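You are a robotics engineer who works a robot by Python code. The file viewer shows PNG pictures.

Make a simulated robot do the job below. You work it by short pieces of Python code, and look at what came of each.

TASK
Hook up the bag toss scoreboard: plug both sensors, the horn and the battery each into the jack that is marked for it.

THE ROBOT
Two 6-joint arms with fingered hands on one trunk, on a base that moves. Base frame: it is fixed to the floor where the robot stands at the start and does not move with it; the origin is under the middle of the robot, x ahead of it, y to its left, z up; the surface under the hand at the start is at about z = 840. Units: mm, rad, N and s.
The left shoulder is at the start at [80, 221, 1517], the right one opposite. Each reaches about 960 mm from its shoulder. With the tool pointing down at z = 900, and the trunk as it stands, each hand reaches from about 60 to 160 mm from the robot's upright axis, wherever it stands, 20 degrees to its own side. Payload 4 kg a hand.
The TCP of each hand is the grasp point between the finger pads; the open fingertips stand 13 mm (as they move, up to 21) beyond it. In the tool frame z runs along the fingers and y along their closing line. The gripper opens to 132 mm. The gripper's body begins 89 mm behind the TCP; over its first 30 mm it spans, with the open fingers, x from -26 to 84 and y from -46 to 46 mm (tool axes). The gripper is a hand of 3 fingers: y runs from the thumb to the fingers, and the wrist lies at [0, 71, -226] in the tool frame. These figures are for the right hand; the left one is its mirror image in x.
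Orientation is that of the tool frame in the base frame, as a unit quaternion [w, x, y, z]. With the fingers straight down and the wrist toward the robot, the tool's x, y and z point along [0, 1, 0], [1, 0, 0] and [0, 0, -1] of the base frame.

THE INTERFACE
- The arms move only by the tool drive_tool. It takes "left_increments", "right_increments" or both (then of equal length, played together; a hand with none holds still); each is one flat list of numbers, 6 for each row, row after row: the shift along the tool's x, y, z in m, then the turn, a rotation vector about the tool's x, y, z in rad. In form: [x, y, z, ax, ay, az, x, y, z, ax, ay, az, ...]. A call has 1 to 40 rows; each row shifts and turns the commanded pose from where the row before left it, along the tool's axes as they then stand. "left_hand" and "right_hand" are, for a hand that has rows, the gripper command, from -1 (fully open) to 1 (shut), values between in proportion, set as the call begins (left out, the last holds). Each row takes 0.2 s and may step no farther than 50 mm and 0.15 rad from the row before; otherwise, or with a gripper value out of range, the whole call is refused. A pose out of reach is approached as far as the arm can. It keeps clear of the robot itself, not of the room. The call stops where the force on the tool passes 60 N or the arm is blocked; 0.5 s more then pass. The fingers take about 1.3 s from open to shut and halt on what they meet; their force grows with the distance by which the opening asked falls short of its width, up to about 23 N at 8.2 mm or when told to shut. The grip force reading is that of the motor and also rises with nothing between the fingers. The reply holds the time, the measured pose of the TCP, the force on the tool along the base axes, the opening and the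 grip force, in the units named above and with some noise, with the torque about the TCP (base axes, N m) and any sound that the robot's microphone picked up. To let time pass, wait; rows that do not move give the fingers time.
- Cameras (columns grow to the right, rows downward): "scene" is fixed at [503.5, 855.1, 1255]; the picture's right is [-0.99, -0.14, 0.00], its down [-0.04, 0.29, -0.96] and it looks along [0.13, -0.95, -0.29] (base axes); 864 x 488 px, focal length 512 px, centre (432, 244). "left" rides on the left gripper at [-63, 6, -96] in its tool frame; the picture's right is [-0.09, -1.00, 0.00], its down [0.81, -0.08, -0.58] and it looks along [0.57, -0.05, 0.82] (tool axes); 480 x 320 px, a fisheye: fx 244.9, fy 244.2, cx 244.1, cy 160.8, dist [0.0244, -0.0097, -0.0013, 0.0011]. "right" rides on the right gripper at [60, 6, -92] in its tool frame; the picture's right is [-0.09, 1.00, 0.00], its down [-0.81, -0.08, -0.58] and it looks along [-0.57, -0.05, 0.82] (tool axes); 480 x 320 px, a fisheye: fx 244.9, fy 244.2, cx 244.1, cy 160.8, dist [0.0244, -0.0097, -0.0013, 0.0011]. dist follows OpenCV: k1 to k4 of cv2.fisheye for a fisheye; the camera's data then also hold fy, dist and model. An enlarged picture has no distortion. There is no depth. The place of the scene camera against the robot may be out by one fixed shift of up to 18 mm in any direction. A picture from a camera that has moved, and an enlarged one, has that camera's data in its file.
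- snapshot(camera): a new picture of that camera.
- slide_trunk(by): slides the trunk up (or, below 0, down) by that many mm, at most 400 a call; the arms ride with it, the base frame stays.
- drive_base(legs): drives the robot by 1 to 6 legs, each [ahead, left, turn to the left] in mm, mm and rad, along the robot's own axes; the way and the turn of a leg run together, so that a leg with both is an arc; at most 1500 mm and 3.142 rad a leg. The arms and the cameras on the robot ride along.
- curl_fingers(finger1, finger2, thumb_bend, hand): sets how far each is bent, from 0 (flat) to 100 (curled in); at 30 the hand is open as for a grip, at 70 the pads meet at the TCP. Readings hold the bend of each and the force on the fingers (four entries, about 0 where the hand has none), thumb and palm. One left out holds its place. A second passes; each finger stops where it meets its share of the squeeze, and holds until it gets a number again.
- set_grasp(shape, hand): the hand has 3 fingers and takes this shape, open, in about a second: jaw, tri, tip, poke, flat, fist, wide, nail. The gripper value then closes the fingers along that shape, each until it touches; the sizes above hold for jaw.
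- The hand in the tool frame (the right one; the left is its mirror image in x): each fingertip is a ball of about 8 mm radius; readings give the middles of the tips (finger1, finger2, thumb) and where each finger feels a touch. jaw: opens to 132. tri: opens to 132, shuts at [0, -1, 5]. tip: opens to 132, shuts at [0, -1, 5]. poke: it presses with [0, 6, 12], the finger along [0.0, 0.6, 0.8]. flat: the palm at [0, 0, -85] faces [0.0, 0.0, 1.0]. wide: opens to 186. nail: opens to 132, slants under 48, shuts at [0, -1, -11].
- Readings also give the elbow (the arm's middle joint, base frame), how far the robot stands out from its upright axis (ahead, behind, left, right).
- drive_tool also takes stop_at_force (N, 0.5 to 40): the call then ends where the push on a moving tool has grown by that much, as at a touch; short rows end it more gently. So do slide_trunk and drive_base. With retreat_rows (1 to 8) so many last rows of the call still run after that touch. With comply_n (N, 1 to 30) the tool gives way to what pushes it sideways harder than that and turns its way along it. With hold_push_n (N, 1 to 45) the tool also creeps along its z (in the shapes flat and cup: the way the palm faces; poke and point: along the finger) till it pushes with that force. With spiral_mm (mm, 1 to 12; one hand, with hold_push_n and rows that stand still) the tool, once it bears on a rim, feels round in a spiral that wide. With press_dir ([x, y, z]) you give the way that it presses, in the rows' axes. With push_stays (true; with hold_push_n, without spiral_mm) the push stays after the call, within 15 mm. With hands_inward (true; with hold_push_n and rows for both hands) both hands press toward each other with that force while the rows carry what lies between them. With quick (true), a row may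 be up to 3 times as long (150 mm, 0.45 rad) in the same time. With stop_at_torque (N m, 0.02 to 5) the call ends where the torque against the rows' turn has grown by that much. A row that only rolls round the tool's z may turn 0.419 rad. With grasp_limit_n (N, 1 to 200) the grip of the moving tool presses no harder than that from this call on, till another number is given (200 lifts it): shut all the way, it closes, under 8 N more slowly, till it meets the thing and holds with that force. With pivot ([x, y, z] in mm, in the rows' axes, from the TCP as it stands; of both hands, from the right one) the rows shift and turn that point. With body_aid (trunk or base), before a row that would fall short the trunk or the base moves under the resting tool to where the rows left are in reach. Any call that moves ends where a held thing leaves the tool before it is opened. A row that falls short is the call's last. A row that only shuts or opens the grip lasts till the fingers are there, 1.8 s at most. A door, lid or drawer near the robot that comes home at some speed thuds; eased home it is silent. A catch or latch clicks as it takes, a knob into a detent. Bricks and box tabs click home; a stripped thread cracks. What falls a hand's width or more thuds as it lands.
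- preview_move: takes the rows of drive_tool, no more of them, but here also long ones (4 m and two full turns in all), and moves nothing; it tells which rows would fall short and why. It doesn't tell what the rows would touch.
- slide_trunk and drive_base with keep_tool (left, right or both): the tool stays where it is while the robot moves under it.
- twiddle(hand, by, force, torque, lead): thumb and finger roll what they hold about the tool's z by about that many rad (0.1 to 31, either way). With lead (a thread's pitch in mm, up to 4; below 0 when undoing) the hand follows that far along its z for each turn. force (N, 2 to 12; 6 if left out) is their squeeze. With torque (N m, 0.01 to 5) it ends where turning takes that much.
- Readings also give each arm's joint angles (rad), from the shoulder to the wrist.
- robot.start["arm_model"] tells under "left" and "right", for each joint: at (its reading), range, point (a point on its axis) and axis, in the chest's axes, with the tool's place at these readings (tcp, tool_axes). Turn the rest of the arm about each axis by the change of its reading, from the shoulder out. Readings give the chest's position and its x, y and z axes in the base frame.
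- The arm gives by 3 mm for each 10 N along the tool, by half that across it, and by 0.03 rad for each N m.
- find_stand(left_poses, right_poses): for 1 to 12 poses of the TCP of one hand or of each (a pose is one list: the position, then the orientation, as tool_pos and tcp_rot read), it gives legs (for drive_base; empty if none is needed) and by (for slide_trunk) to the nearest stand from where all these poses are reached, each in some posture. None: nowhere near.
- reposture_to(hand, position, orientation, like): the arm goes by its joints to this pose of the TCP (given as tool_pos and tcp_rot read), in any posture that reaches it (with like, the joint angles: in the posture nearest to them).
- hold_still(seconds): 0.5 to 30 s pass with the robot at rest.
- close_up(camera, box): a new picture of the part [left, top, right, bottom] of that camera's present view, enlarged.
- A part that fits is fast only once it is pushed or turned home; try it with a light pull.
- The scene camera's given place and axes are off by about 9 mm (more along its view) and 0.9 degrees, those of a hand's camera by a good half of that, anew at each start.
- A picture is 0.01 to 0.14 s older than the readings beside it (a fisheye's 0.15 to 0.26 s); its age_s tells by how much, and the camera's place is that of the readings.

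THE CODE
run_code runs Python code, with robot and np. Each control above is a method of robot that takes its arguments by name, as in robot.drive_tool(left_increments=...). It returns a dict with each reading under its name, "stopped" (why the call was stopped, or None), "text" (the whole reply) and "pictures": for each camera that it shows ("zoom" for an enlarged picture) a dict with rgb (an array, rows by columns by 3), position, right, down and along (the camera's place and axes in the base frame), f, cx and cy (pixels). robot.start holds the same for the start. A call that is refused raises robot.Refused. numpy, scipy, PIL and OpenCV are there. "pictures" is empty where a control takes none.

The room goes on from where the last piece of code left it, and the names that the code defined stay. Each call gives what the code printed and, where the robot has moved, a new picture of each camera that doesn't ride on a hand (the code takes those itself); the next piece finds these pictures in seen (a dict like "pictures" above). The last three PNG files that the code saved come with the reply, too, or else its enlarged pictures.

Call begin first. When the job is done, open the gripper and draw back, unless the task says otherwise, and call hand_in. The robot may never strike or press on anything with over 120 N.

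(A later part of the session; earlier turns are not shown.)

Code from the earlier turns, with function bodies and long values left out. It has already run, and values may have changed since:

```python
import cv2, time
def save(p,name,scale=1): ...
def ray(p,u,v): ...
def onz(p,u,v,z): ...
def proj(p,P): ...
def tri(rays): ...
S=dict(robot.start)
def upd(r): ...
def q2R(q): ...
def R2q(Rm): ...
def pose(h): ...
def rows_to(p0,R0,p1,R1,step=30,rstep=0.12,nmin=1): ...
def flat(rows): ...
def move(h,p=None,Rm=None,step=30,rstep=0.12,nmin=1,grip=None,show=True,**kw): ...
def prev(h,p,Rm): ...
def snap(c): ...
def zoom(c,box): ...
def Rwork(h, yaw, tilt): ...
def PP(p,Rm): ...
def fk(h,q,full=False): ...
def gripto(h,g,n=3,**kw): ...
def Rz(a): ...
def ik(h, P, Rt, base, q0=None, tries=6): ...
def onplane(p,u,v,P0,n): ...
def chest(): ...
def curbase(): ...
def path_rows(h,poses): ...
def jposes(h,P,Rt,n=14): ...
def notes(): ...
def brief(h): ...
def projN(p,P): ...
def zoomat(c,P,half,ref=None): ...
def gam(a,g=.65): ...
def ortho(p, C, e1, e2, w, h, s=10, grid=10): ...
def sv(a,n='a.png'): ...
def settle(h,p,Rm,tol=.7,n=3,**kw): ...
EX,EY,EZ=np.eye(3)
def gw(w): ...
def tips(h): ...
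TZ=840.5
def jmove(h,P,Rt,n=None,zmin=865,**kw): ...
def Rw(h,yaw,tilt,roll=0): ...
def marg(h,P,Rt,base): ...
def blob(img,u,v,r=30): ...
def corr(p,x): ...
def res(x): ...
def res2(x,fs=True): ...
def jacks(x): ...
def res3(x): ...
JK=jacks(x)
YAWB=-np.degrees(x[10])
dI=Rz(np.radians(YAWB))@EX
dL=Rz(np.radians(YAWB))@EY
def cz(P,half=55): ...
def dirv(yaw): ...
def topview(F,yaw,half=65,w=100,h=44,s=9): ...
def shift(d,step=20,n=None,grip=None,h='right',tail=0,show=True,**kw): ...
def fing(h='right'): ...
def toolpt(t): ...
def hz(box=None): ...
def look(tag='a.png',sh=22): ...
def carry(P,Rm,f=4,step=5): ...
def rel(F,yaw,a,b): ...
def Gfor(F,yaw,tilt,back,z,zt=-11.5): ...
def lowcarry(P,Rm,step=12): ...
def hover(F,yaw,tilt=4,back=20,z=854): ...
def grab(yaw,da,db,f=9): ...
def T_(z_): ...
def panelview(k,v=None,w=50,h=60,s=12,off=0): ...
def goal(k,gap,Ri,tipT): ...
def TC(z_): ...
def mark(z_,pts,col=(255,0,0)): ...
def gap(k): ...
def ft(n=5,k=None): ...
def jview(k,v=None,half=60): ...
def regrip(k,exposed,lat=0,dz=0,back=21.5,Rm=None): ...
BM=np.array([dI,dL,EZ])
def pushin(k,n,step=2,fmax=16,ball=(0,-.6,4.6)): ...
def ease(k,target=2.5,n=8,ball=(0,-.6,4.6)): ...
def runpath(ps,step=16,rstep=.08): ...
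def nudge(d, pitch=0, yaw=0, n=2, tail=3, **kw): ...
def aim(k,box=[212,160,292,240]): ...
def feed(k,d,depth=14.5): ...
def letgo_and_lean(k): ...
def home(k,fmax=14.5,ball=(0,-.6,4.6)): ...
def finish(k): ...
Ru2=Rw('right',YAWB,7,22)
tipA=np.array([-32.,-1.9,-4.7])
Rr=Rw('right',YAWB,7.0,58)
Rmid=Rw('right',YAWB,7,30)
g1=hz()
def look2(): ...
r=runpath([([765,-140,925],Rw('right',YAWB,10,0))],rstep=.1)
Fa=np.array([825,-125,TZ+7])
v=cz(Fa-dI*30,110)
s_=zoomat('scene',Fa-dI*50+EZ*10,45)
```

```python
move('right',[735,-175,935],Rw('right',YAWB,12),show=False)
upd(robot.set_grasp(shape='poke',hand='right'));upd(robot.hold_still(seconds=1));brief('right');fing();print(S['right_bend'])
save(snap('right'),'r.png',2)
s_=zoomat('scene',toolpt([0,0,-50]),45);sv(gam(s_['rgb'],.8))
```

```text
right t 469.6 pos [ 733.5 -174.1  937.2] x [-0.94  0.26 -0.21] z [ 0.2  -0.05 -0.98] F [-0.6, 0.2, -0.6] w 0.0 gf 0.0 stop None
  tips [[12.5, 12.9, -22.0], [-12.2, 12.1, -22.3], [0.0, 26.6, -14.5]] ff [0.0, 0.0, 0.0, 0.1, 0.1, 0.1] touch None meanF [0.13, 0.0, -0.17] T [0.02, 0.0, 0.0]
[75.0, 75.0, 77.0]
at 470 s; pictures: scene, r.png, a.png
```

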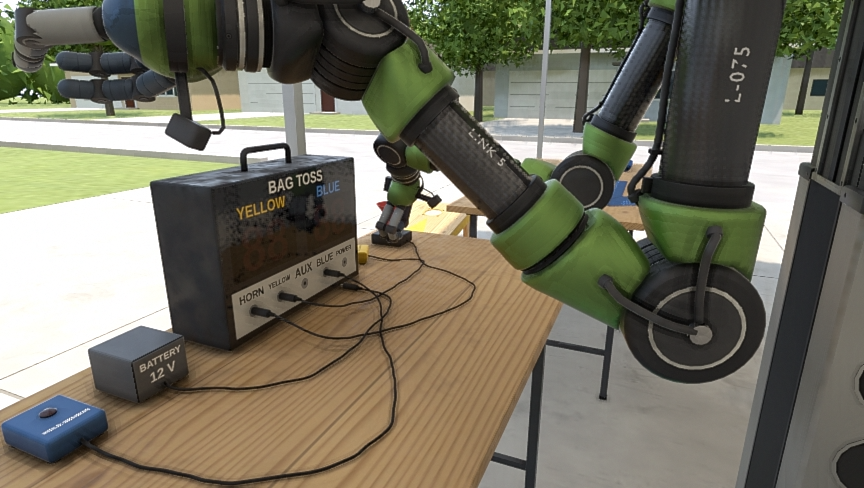

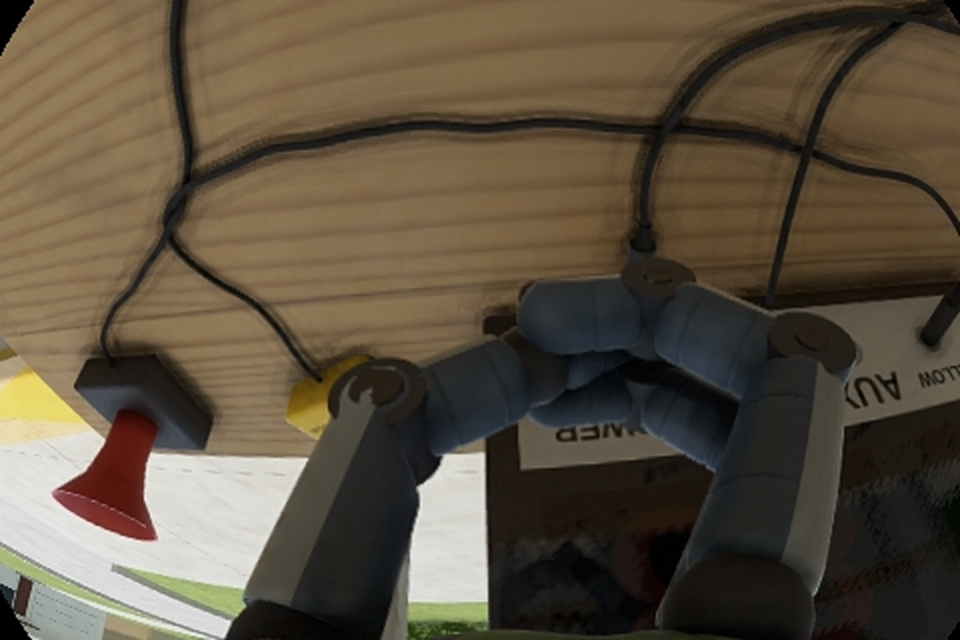

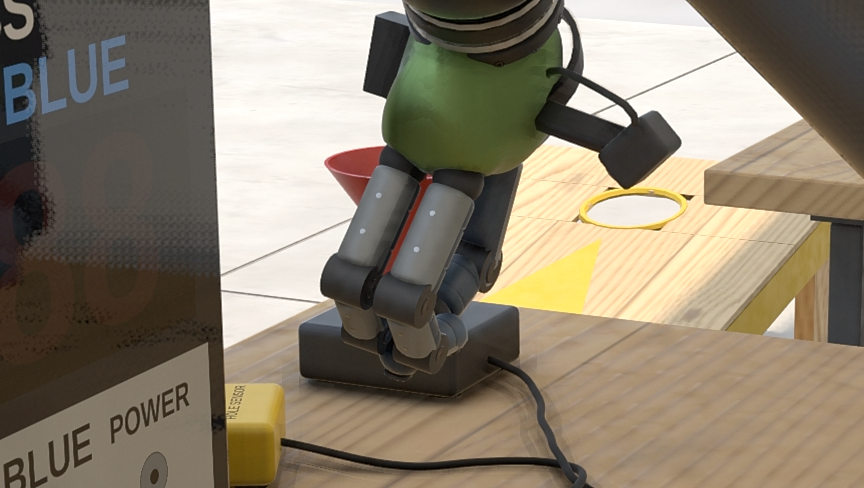

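```python
upd(robot.set_grasp(shape='jaw',hand='right'));gripto('right',-1,5,grasp_limit_n=20);fing()
def Jrel(a,b,z,k=0):
    P=JK[k]+dI*a+dL*b;P=P.copy();P[2]=z;return P
f1=np.array([12,74,5.]);Rp=Rw('right',YAWB,20,-3)
def tcp_for(P,t,Rm):return P-Rm@np.array(t,float)
tgt=Jrel(-39,23.5,TZ+14+8+14)
move('right',tcp_for(Jrel(-60,15,925),f1,Rp),Rp,nmin=4,show=False)
move('right',tcp_for(tgt,f1,Rp),Rp,nmin=8);upd(robot.hold_still(seconds=.6))
print([BM@(t-JK[0]) for t in tips('right')])
def look3(P):
    v=cz(P,60);s_=zoomat('scene',P+EZ*10,24)
    sv(np.hstack([cv2.resize(gam(v['rgb']),(660,660),interpolation=cv2.INTER_CUBIC),cv2.resize(gam(s_['rgb'],.8),(1168,660),interpolation=cv2.INTER_CUBIC)]));return v
v=look3(Jrel(-35,23,TZ+12));sv(ortho(v,Jrel(-40,20,TZ+7),dI,dL,100,60,9,grid=5),'c.png')
```

```text
tips [[11.7, 74.4, 5.2], [-12.1, 73.7, 5.4], [-0.2, -75.9, 3.9]] ff [0.0, 0.0, 0.1, 0.0, 0.0, 0.0] touch None meanF [-0.01, 0.14, 0.32] T [0.02, 0.01, 0.0]
right t 475.3 pos [ 800.1 -196.6  887.9] x [-0.91  0.23 -0.34] z [ 0.32 -0.14 -0.94] F [-0.2, -1.0, -1.5] w 131.1 gf 0.2 stop None
[array([-37.36,  23.88, -17.04]), array([-14.94,  23.55,  -9.  ]), array([ -26.89, -125.98,   -4.13])]
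at 476 s; pictures: scene, a.png, c.png
```

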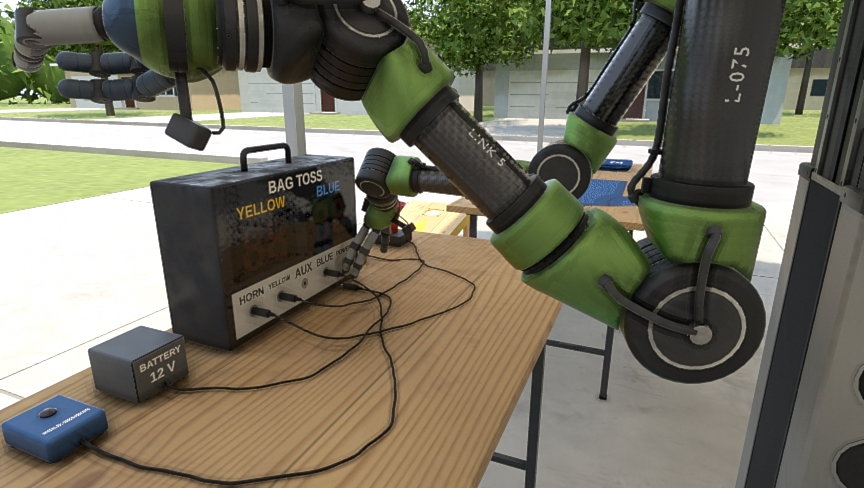

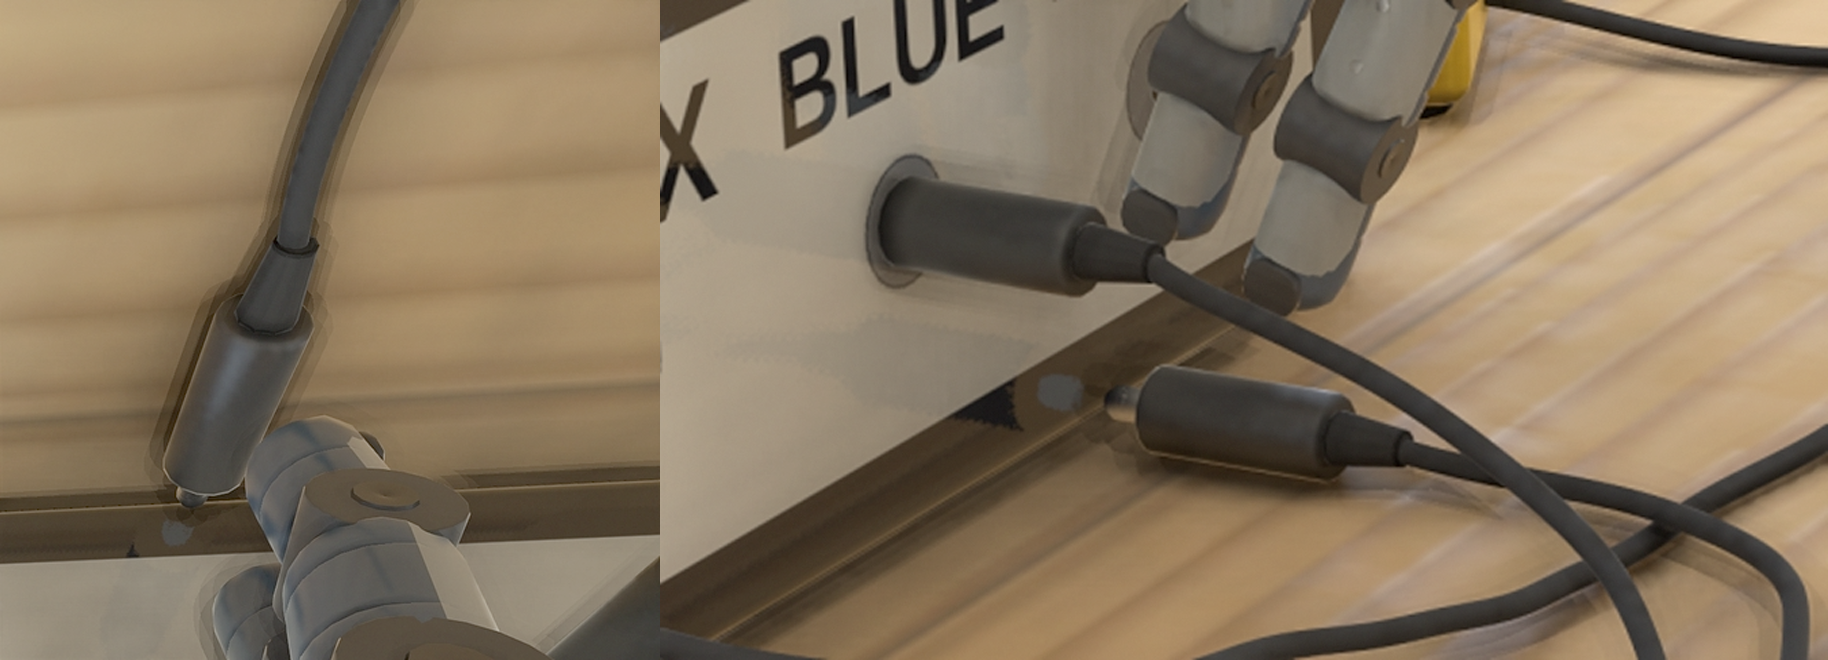

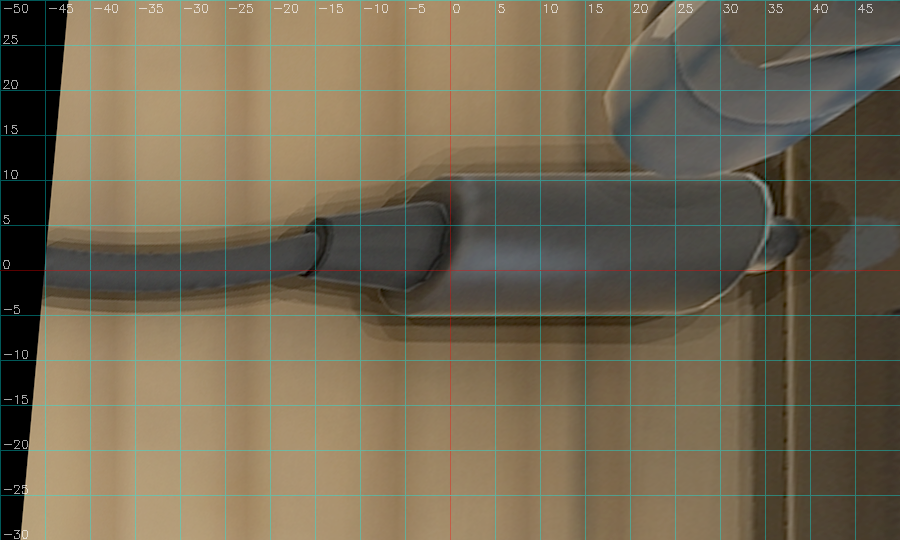

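```python
shift(-dL*.5-EZ*8,n=3,show=False)
shift([0,0,-9],step=.8,stop_at_force=2);upd(robot.hold_still(seconds=.5));fing();print([BM@(t-JK[0]) for t in tips('right')])
if S['right_mean force'][2]<1.8:
    shift([0,0,-.7],n=1,tail=3,show=False);fing()
shift(-dI*15,step=2.5,tail=3);fing()
v=look3(Jrel(-50,23,TZ+12))
```

```text
right t 480.1 pos [ 799.3 -197.8  873.6] x [-0.91  0.23 -0.34] z [ 0.32 -0.13 -0.94] F [0.3, -0.9, 1.1] w 131.0 gf 0.0 stop stopped in row 12 (right hand): the force on the tool changed by as much as was asked; the commanded pose now lies on the row's line, as far along as the tool got
   >> stopped in row 12 (right hand): the force on the tool changed by as much as was asked; the commanded pose now lies on the row's line, as far along as the tool got
  tips [[12.1, 73.1, 6.2], [-12.1, 73.7, 5.4], [-0.2, -75.9, 3.9]] ff [1.3, 0.0, 0.1, 0.0, 0.0, 0.0] touch [[14.4, 72.8, 11.9], None, None] meanF [-0.2, -0.41, 1.14] T [0.09, -0.03, 0.02]
[array([-38.3 ,  21.6 , -31.54]), array([-15.83,  22.56, -22.54]), array([ -27.97, -126.97,  -18.24])]
  tips [[12.4, 73.8, 5.0], [-12.1, 73.7, 5.4], [-0.2, -75.9, 3.9]] ff [1.6, 0.0, 0.0, 0.0, 0.0, 0.1] touch [[13.7, 73.6, 10.8], None, None] meanF [0.37, -0.17, 1.68] T [0.1, -0.02, -0.02]
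right t 483.7 pos [ 784.7 -194.4  871.4] x [-0.91  0.23 -0.34] z [ 0.32 -0.14 -0.94] F [0.0, -0.2, 0.9] w 131.3 gf 0.0 stop None
  tips [[12.2, 74.5, 5.5], [-12.1, 73.7, 5.4], [-0.2, -75.9, 3.9]] ff [0.0, 0.0, 0.0, 0.0, 0.0, 0.0] touch None meanF [0.13, 0.36, 0.03] T [-0.02, -0.03, 0.01]
at 484 s; pictures: scene, a.png
```

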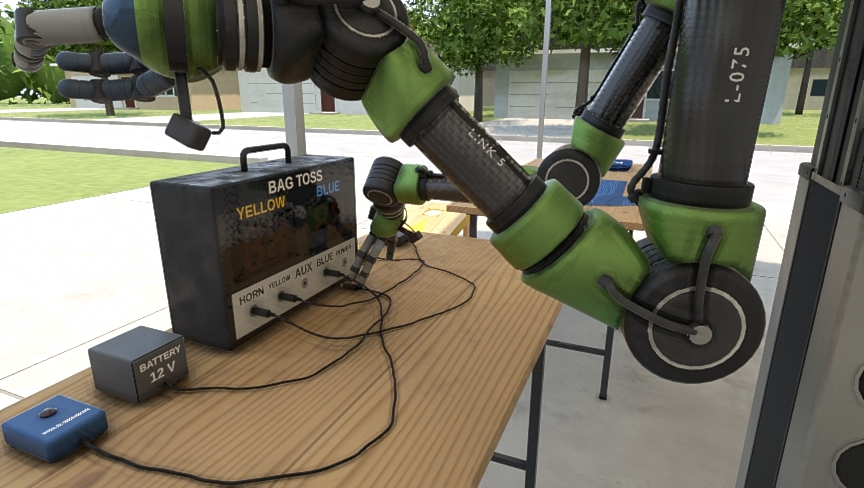

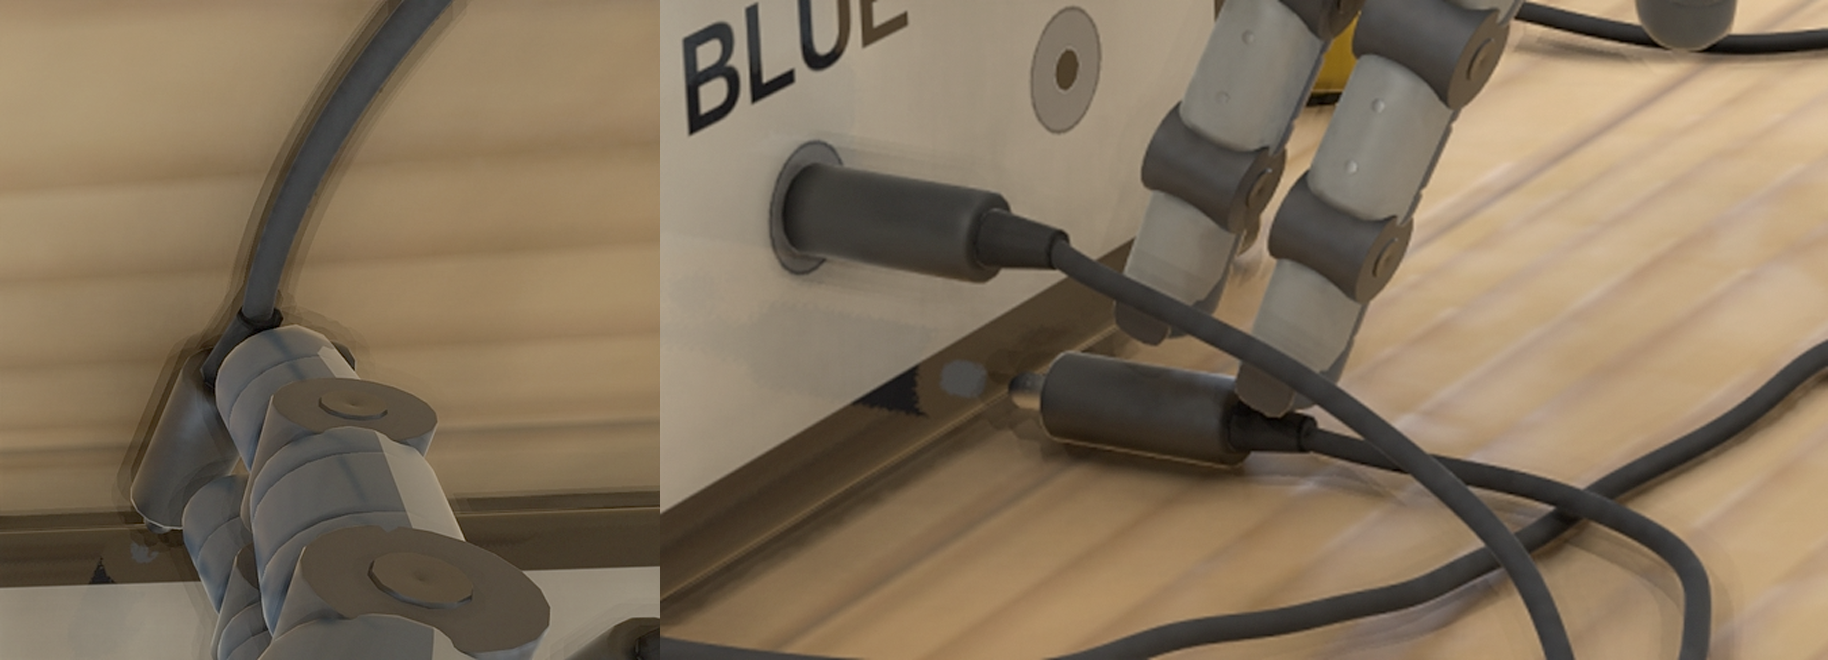

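```python
shift([0,0,14],step=5,show=False)
Rp=Rw('right',YAWB,11,-3)
move('right',tcp_for(Jrel(-38,43,TZ+34),f1,Rp),Rp,nmin=6,show=False);upd(robot.hold_still(seconds=.6))
print([BM@(t-JK[0]) for t in tips('right')])
shift([0,0,-18],step=3,show=False,stop_at_force=2.5)
if not S['stopped']:shift([0,0,-10],step=.8,stop_at_force=2)
upd(robot.hold_still(seconds=.5));fing();print([BM@(t-JK[0]) for t in tips('right')])
v=look3(Jrel(-35,30,TZ+12))
```

```text
[array([-38.81,  44.93, -18.43]), array([-14.98,  44.46, -13.63]), array([ -26.54, -104.98,   -6.16])]
right t 492.4 pos [ 807.9 -176.6  858. ] x [-0.95  0.25 -0.19] z [ 0.17 -0.1  -0.98] F [-0.8, 0.2, 0.2] w 131.2 gf 0.0 stop stopped in row 13 (right hand): the force on the tool changed by as much as was asked; the commanded pose now lies on the row's line, as far along as the tool got
   >> stopped in row 13 (right hand): the force on the tool changed by as much as was asked; the commanded pose now lies on the row's line, as far along as the tool got
  tips [[11.8, 73.1, 5.2], [-12.1, 73.7, 5.4], [-0.2, -75.9, 3.9]] ff [0.5, 0.0, 0.1, 0.0, 0.0, 0.0] touch [[13.6, 75.3, 12.0], None, None] meanF [0.05, 0.2, 0.51] T [0.06, -0.02, 0.0]
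[array([-37.29,  44.28, -45.37]), array([-13.79,  45.14, -41.06]), array([ -25.64, -104.28,  -33.55])]
at 493 s; pictures: scene, a.png
```

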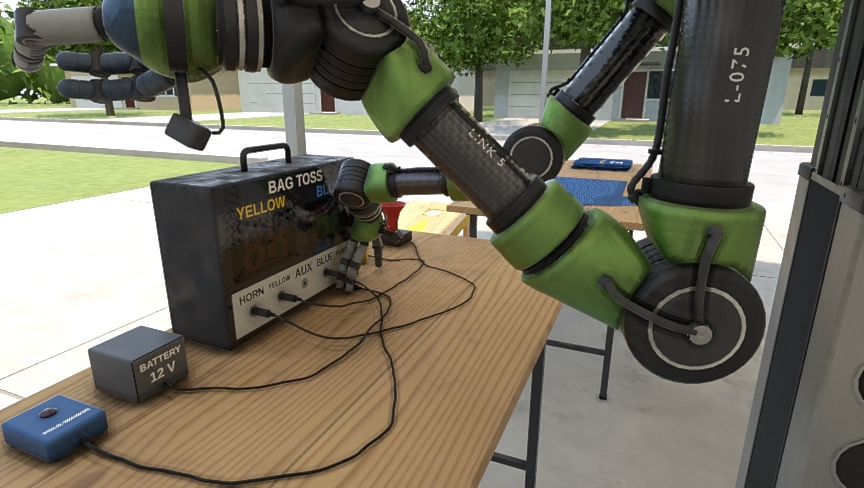

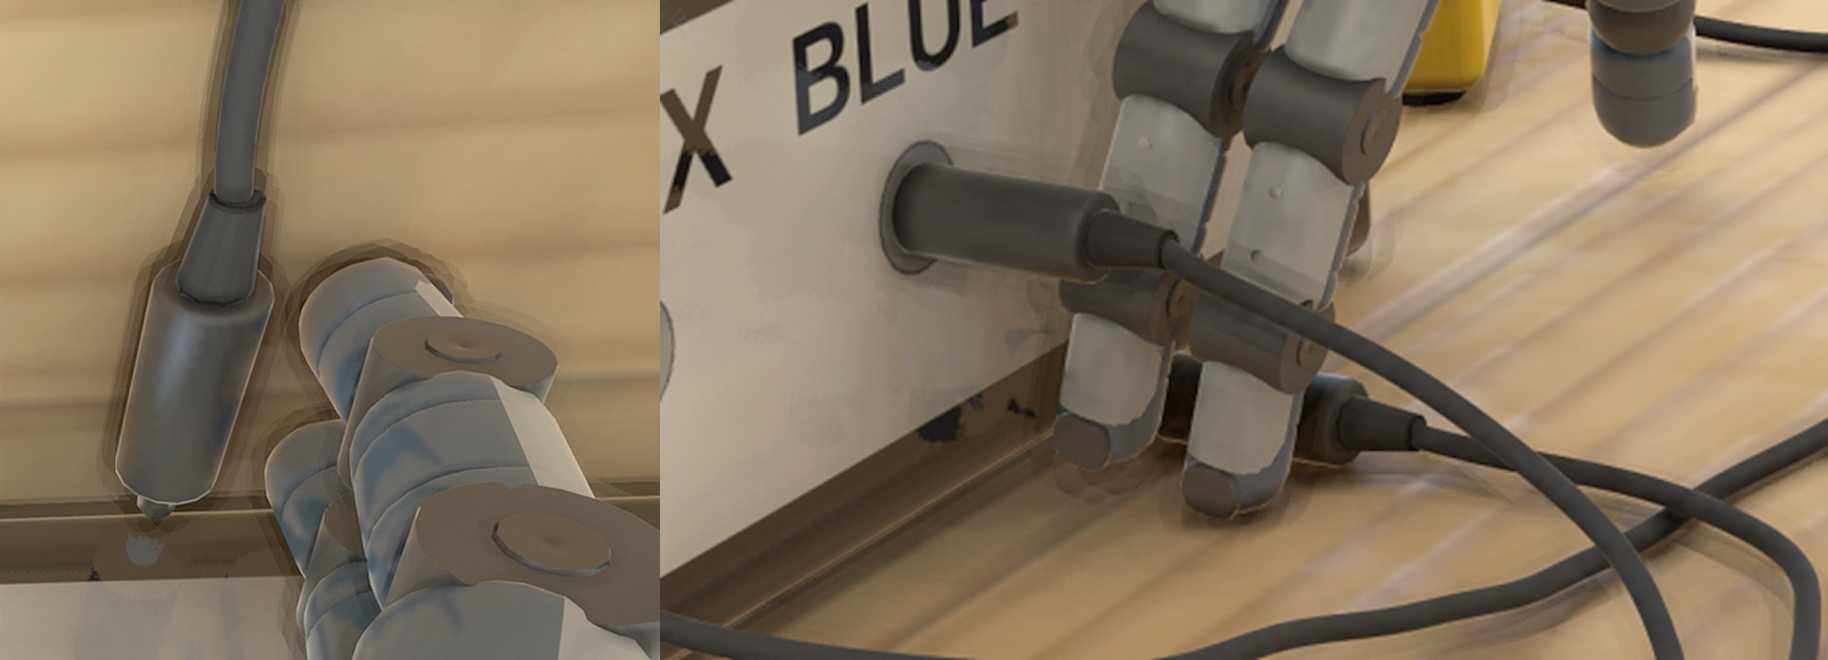

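```python
shift([0,0,1.8],n=1,show=False)
shift(-dL*42-dI*2,step=2,stop_at_force=3);upd(robot.hold_still(seconds=.5));fing();print([BM@(t-JK[0]) for t in tips('right')])
v=look3(Jrel(-35,-10,TZ+12));sv(ortho(v,Jrel(-40,-10,TZ+7),dI,dL,100,60,9,grid=5),'c.png')
```

```text
right t 498.2 pos [ 795.2 -218.4  859.9] x [-0.95  0.25 -0.19] z [ 0.17 -0.1  -0.98] F [0.1, 0.5, 0.0] w 130.7 gf 0.1 stop None
  tips [[11.8, 73.1, 5.2], [-12.1, 73.7, 5.4], [-0.2, -75.9, 3.9]] ff [0.1, 0.0, 0.0, 0.0, 0.0, 0.1] touch None meanF [-0.37, -0.04, 0.49] T [0.01, -0.02, 0.01]
[array([-38.67,   0.27, -43.67]), array([-15.17,   1.13, -39.36]), array([ -27.02, -148.29,  -31.85])]
at 499 s; pictures: scene, a.png, c.png
```

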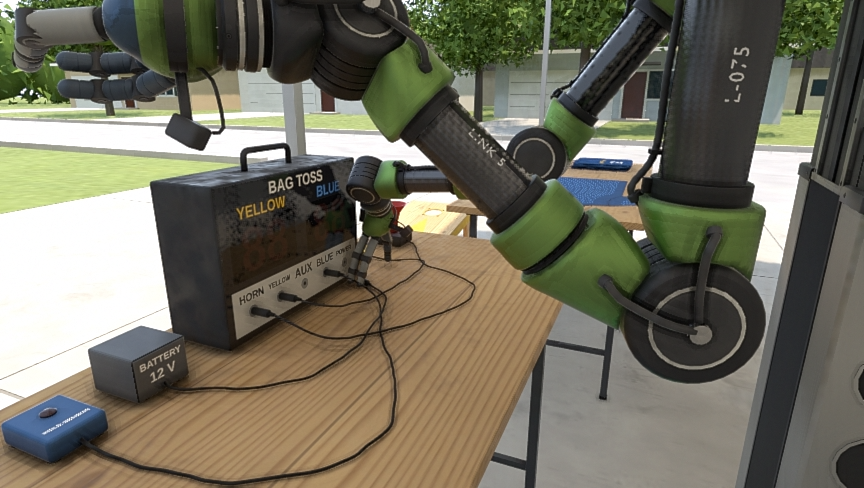

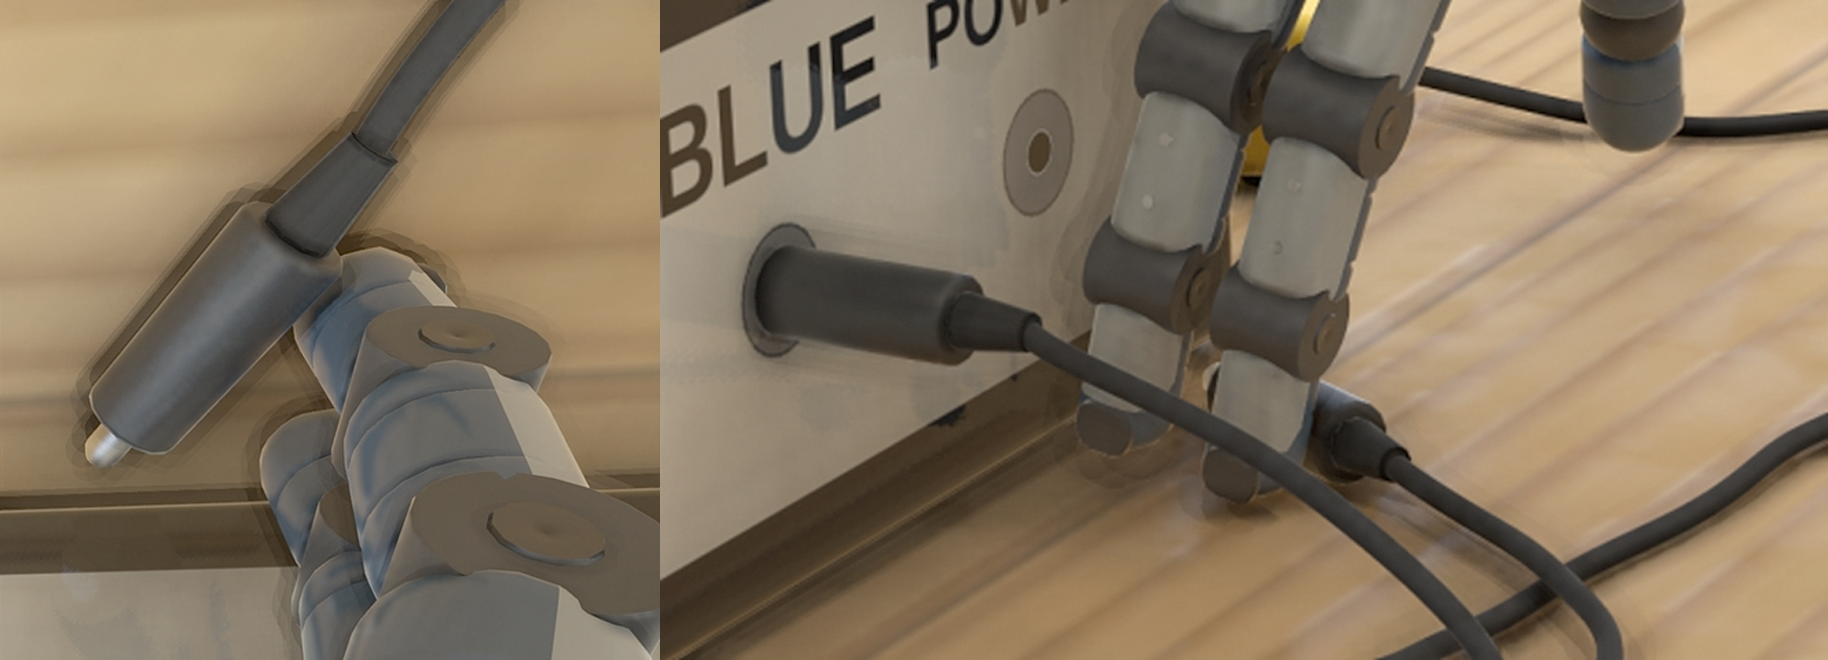

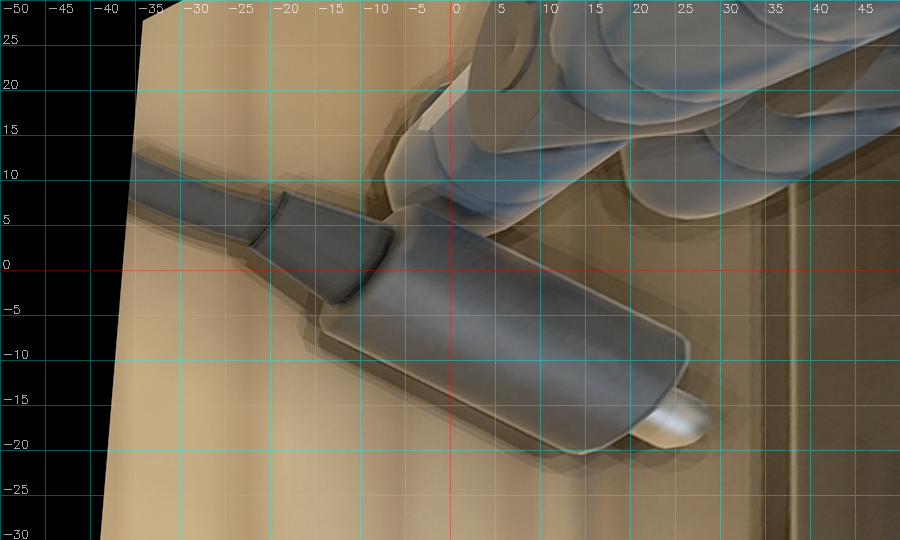

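```python
shift(dL*5+EZ*2,n=2,show=False)
shift(EZ*65-dI*15,step=10,show=False)
upd(robot.set_grasp(shape='nail',hand='right'));gripto('right',gw(36),7)
R5=Rw('right',YAWB,6)
move('right',Jrel(-42,-16,905),R5,nmin=5,show=False)
move('right',Jrel(-38,-15,862),R5,step=6,stop_at_force=3);upd(robot.hold_still(seconds=.6))
print(BM@(pose('right')[0]-JK[0]))
v=look3(Jrel(-35,-16,TZ+10));sv(ortho(v,Jrel(-40,-15,TZ+7),dI,dL,100,60,9,grid=5),'c.png')
```

```text
right t 509.5 pos [ 798.5 -160.2  860.5] x [-0.96  0.26 -0.1 ] z [ 0.1  -0.03 -0.99] F [-0.3, 0.5, 0.7] w 35.1 gf 0.0 stop None
[-39.46 -15.1  -31.98]
at 510 s; pictures: scene, a.png, c.png
```

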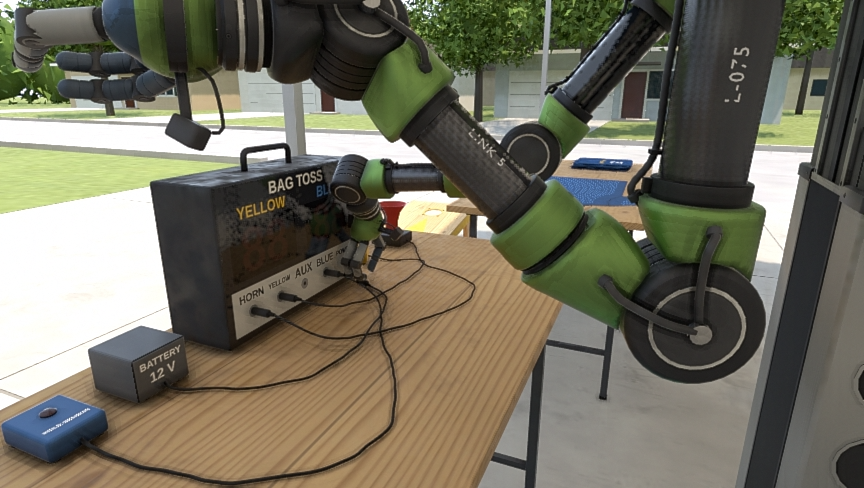

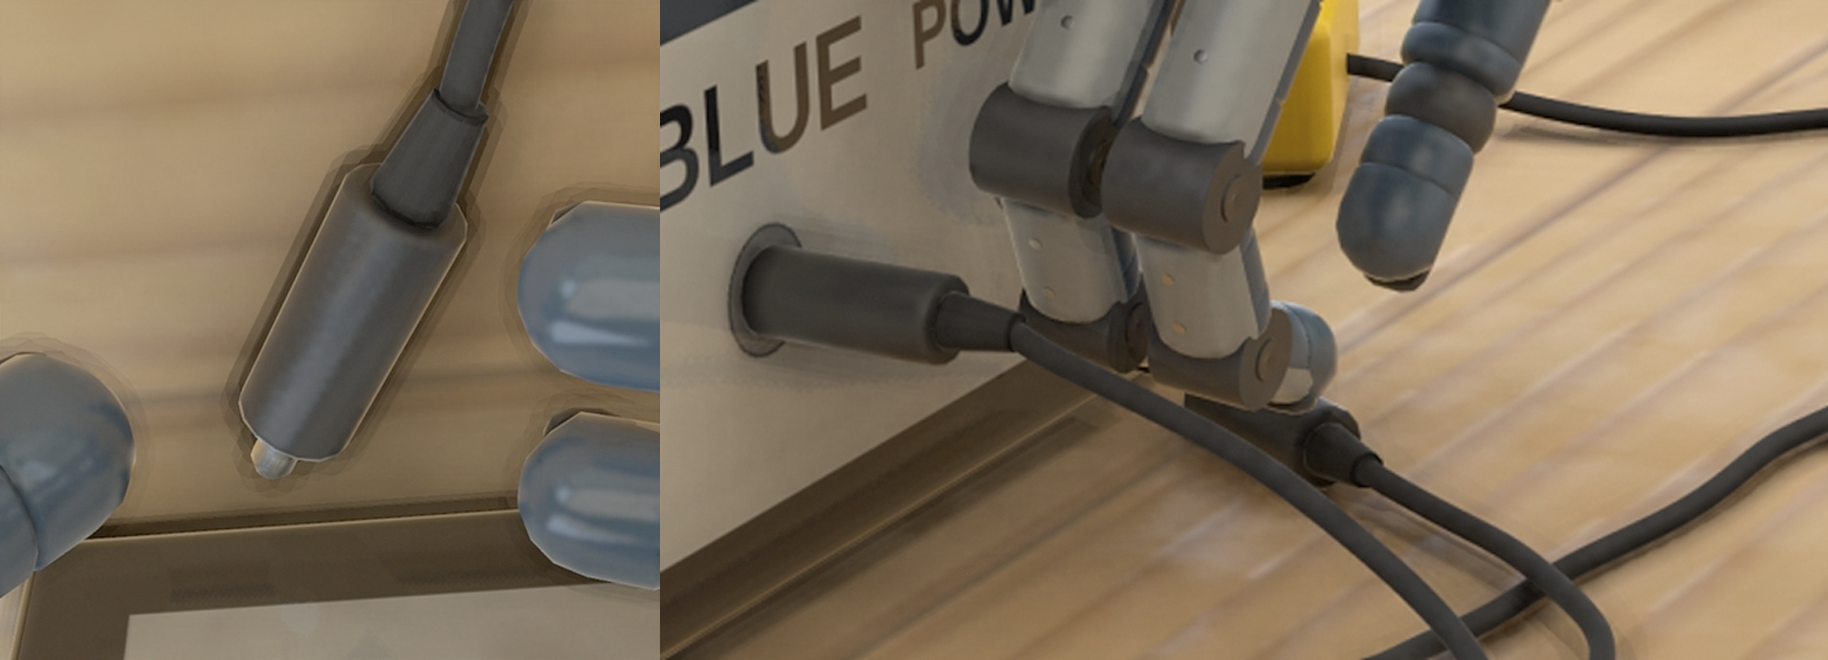

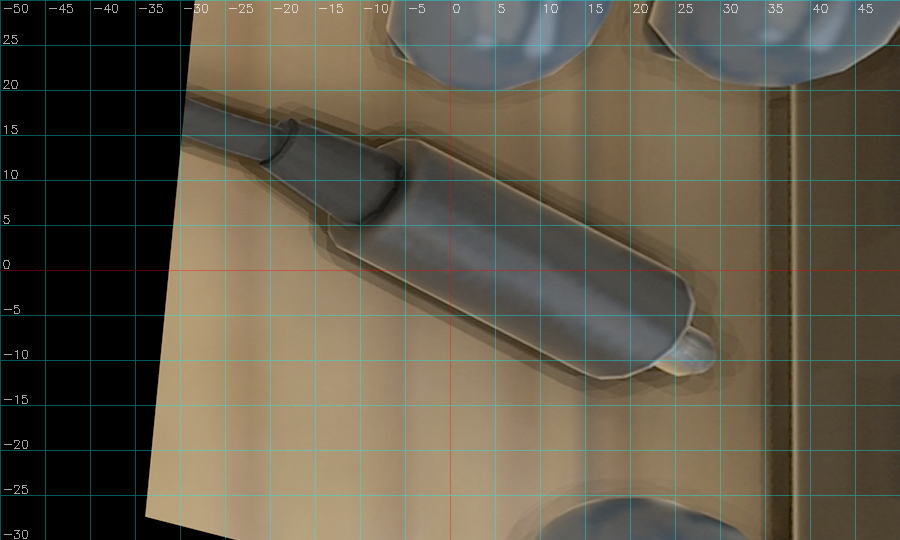

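```python
shift(dL*2+dI*1.5-EZ*14,step=3,stop_at_force=2.5)
if not S['stopped']:shift([0,0,-10],step=.8,stop_at_force=2.5,show=False)
print(pose('right')[0]);fing()
if pose('right')[0][2]<842:
    shift([0,0,.8],n=1,show=False)
    for w in(28,22,17):gripto('right',gw(w),3)
    gripto('right',1,4,grasp_limit_n=7);brief('right');fing()
BOX=[185,115,305,235];g=hz();sv(cv2.resize(mark(g,[tipA]),None,fx=1.8,fy=1.8,interpolation=cv2.INTER_CUBIC))
```

```text
right t 511.6 pos [ 801.  -159.2  845.7] x [-0.96  0.26 -0.1 ] z [ 0.1  -0.03 -0.99] F [0.6, -0.8, -0.8] w 35.1 gf 0.0 stop None
[ 801.7 -159.6  839.7]
  tips [[11.8, 25.4, -11.2], [-12.1, 25.1, -9.8], [-0.3, -26.8, -12.2]] ff [0.3, 0.0, 0.0, 0.0, 0.1, 0.1] touch [[16.0, 21.8, -2.5], None, None] meanF None T [0.0, 0.02, 0.02]
right t 519.6 pos [ 801.6 -159.5  839.8] x [-0.96  0.26 -0.1 ] z [ 0.1  -0.03 -0.99] F [0.6, 0.5, 0.6] w 14.6 gf 2.9 stop None
  tips [[12.0, 15.7, -11.7], [-12.1, 14.0, -11.2], [0.1, -14.8, -12.6]] ff [1.0, 0.0, 0.0, 0.0, 0.8, 0.1] touch [[8.9, 9.7, -8.7], None, [-2.1, -6.9, -9.7]] meanF [-0.03, -0.04, -0.1] T [0.0, -0.03, 0.03]
at 520 s; pictures: scene, a.png
```

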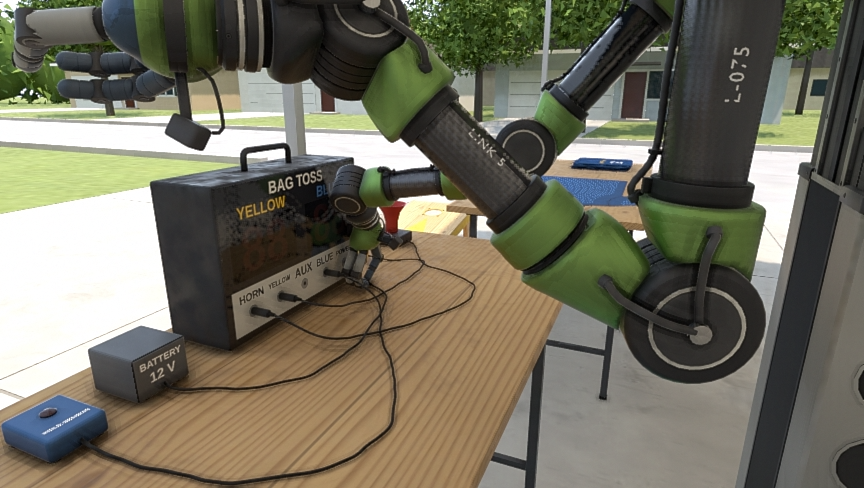

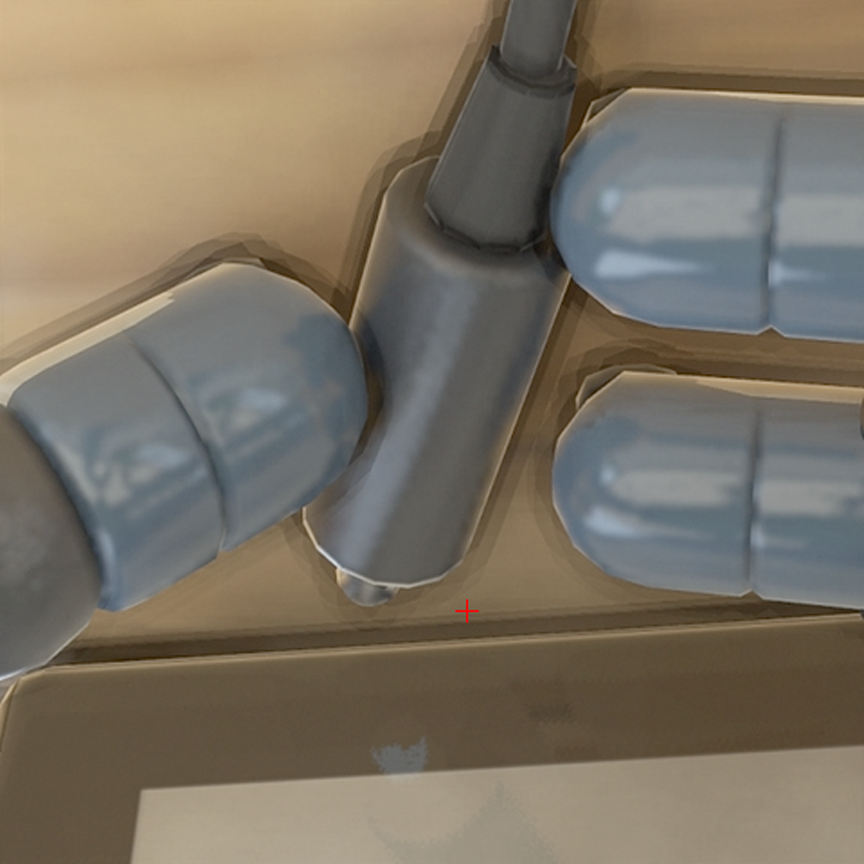

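```python
upd(robot.hold_still(seconds=1.5));brief('right');fing()
shift([0,0,2],n=1,show=False)
shift(-dI*30-dL*3,step=4,tail=2);fing()
g=hz();sv(cv2.resize(mark(g,[tipA]),None,fx=1.8,fy=1.8,interpolation=cv2.INTER_CUBIC))
v=cz(Jrel(-65,-15,TZ+7),80);sv(ortho(v,Jrel(-65,-15,TZ+7),dI,dL,100,60,9,grid=5),'c.png');print(BM@(pose('right')[0]-JK[0]))
```

```text
right t 521.1 pos [ 801.6 -159.5  839.8] x [-0.96  0.26 -0.1 ] z [ 0.1  -0.03 -0.99] F [0.0, -0.3, 0.1] w 11.9 gf 5.0 stop None
  tips [[12.4, 14.2, -10.5], [-11.7, 12.3, -12.1], [-0.2, -13.2, -13.2]] ff [1.6, 0.0, 0.1, 0.1, 1.6, 0.0] touch [[7.9, 9.3, -10.1], None, [-1.0, -6.4, -10.0]] meanF [0.03, 0.01, 0.16] T [-0.02, 0.01, 0.0]
right t 524.3 pos [ 771.2 -154.9  842.6] x [-0.96  0.26 -0.1 ] z [ 0.1  -0.03 -0.99] F [-0.3, 1.2, -0.4] w 8.9 gf 5.4 stop None
  tips [[11.9, 12.7, -10.3], [-11.7, 12.3, -12.1], [0.2, -12.7, -11.7]] ff [2.2, 1.2, 0.0, 0.1, 2.9, 0.0] touch [[7.5, 8.4, -7.5], [-6.7, 5.7, -5.4], [-1.3, -6.4, -8.7]] meanF [0.02, 0.08, -0.38] T [0.02, -0.01, 0.02]
[-67.63 -17.07 -49.48]
at 524 s; pictures: scene, a.png, c.png
```

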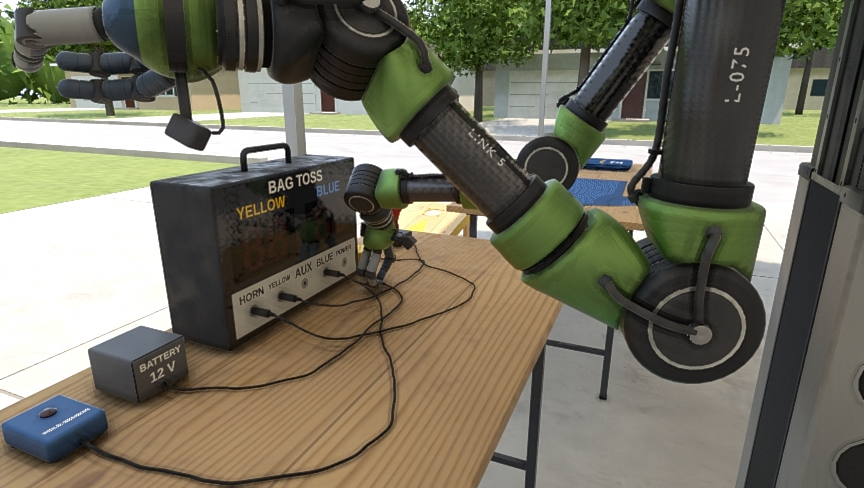

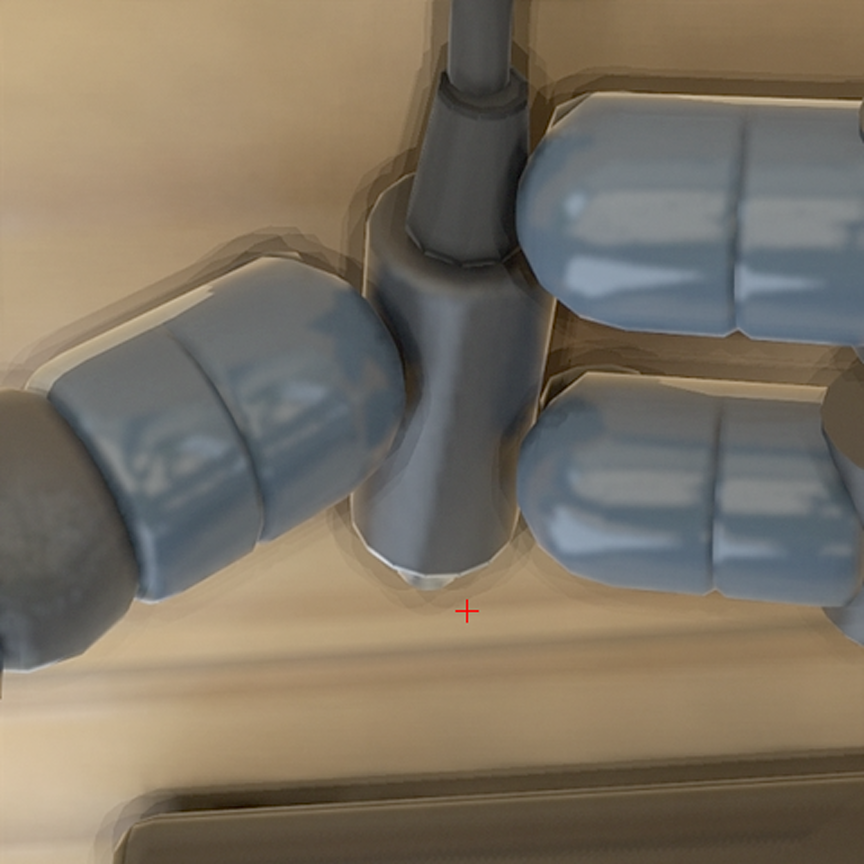

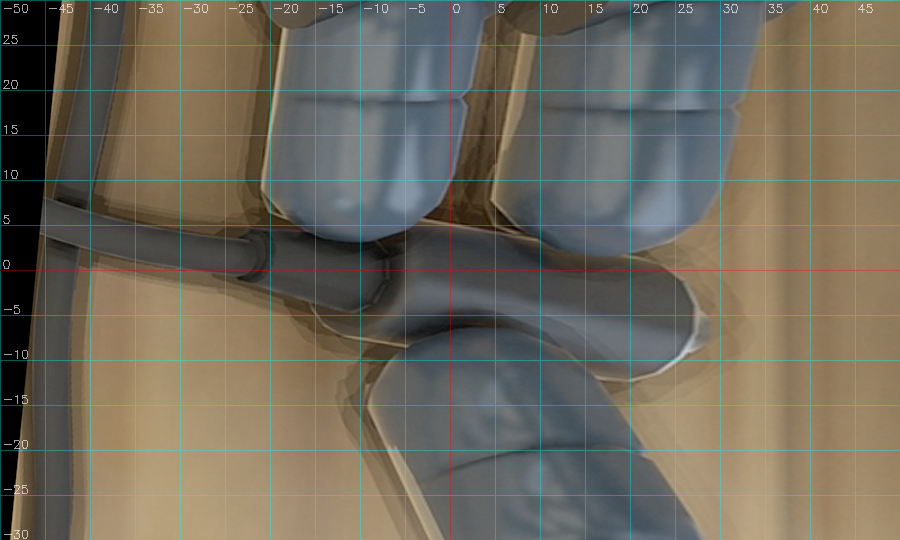

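```python
shift([0,0,-2],n=1,show=False)
gripto('right',gw(32),5,grasp_limit_n=9)
shift([0,0,22],step=5,tail=3)
v=cz(Jrel(-65,-15,TZ+7),75);sv(ortho(v,Jrel(-65,-15,TZ+7),dI,dL,100,60,9,grid=5),'c.png');print(BM@(pose('right')[0]-JK[0]))
s_=zoomat('scene',Jrel(-70,0,TZ+20),36);sv(gam(s_['rgb'],.8))
```

```text
right t 528.8 pos [ 772.  -155.1  863.5] x [-0.96  0.26 -0.1 ] z [ 0.1  -0.03 -0.99] F [0.5, 0.7, 0.5] w 31.6 gf 0.0 stop None
[-66.81 -17.06 -28.58]
at 529 s; pictures: scene, c.png, a.png
```

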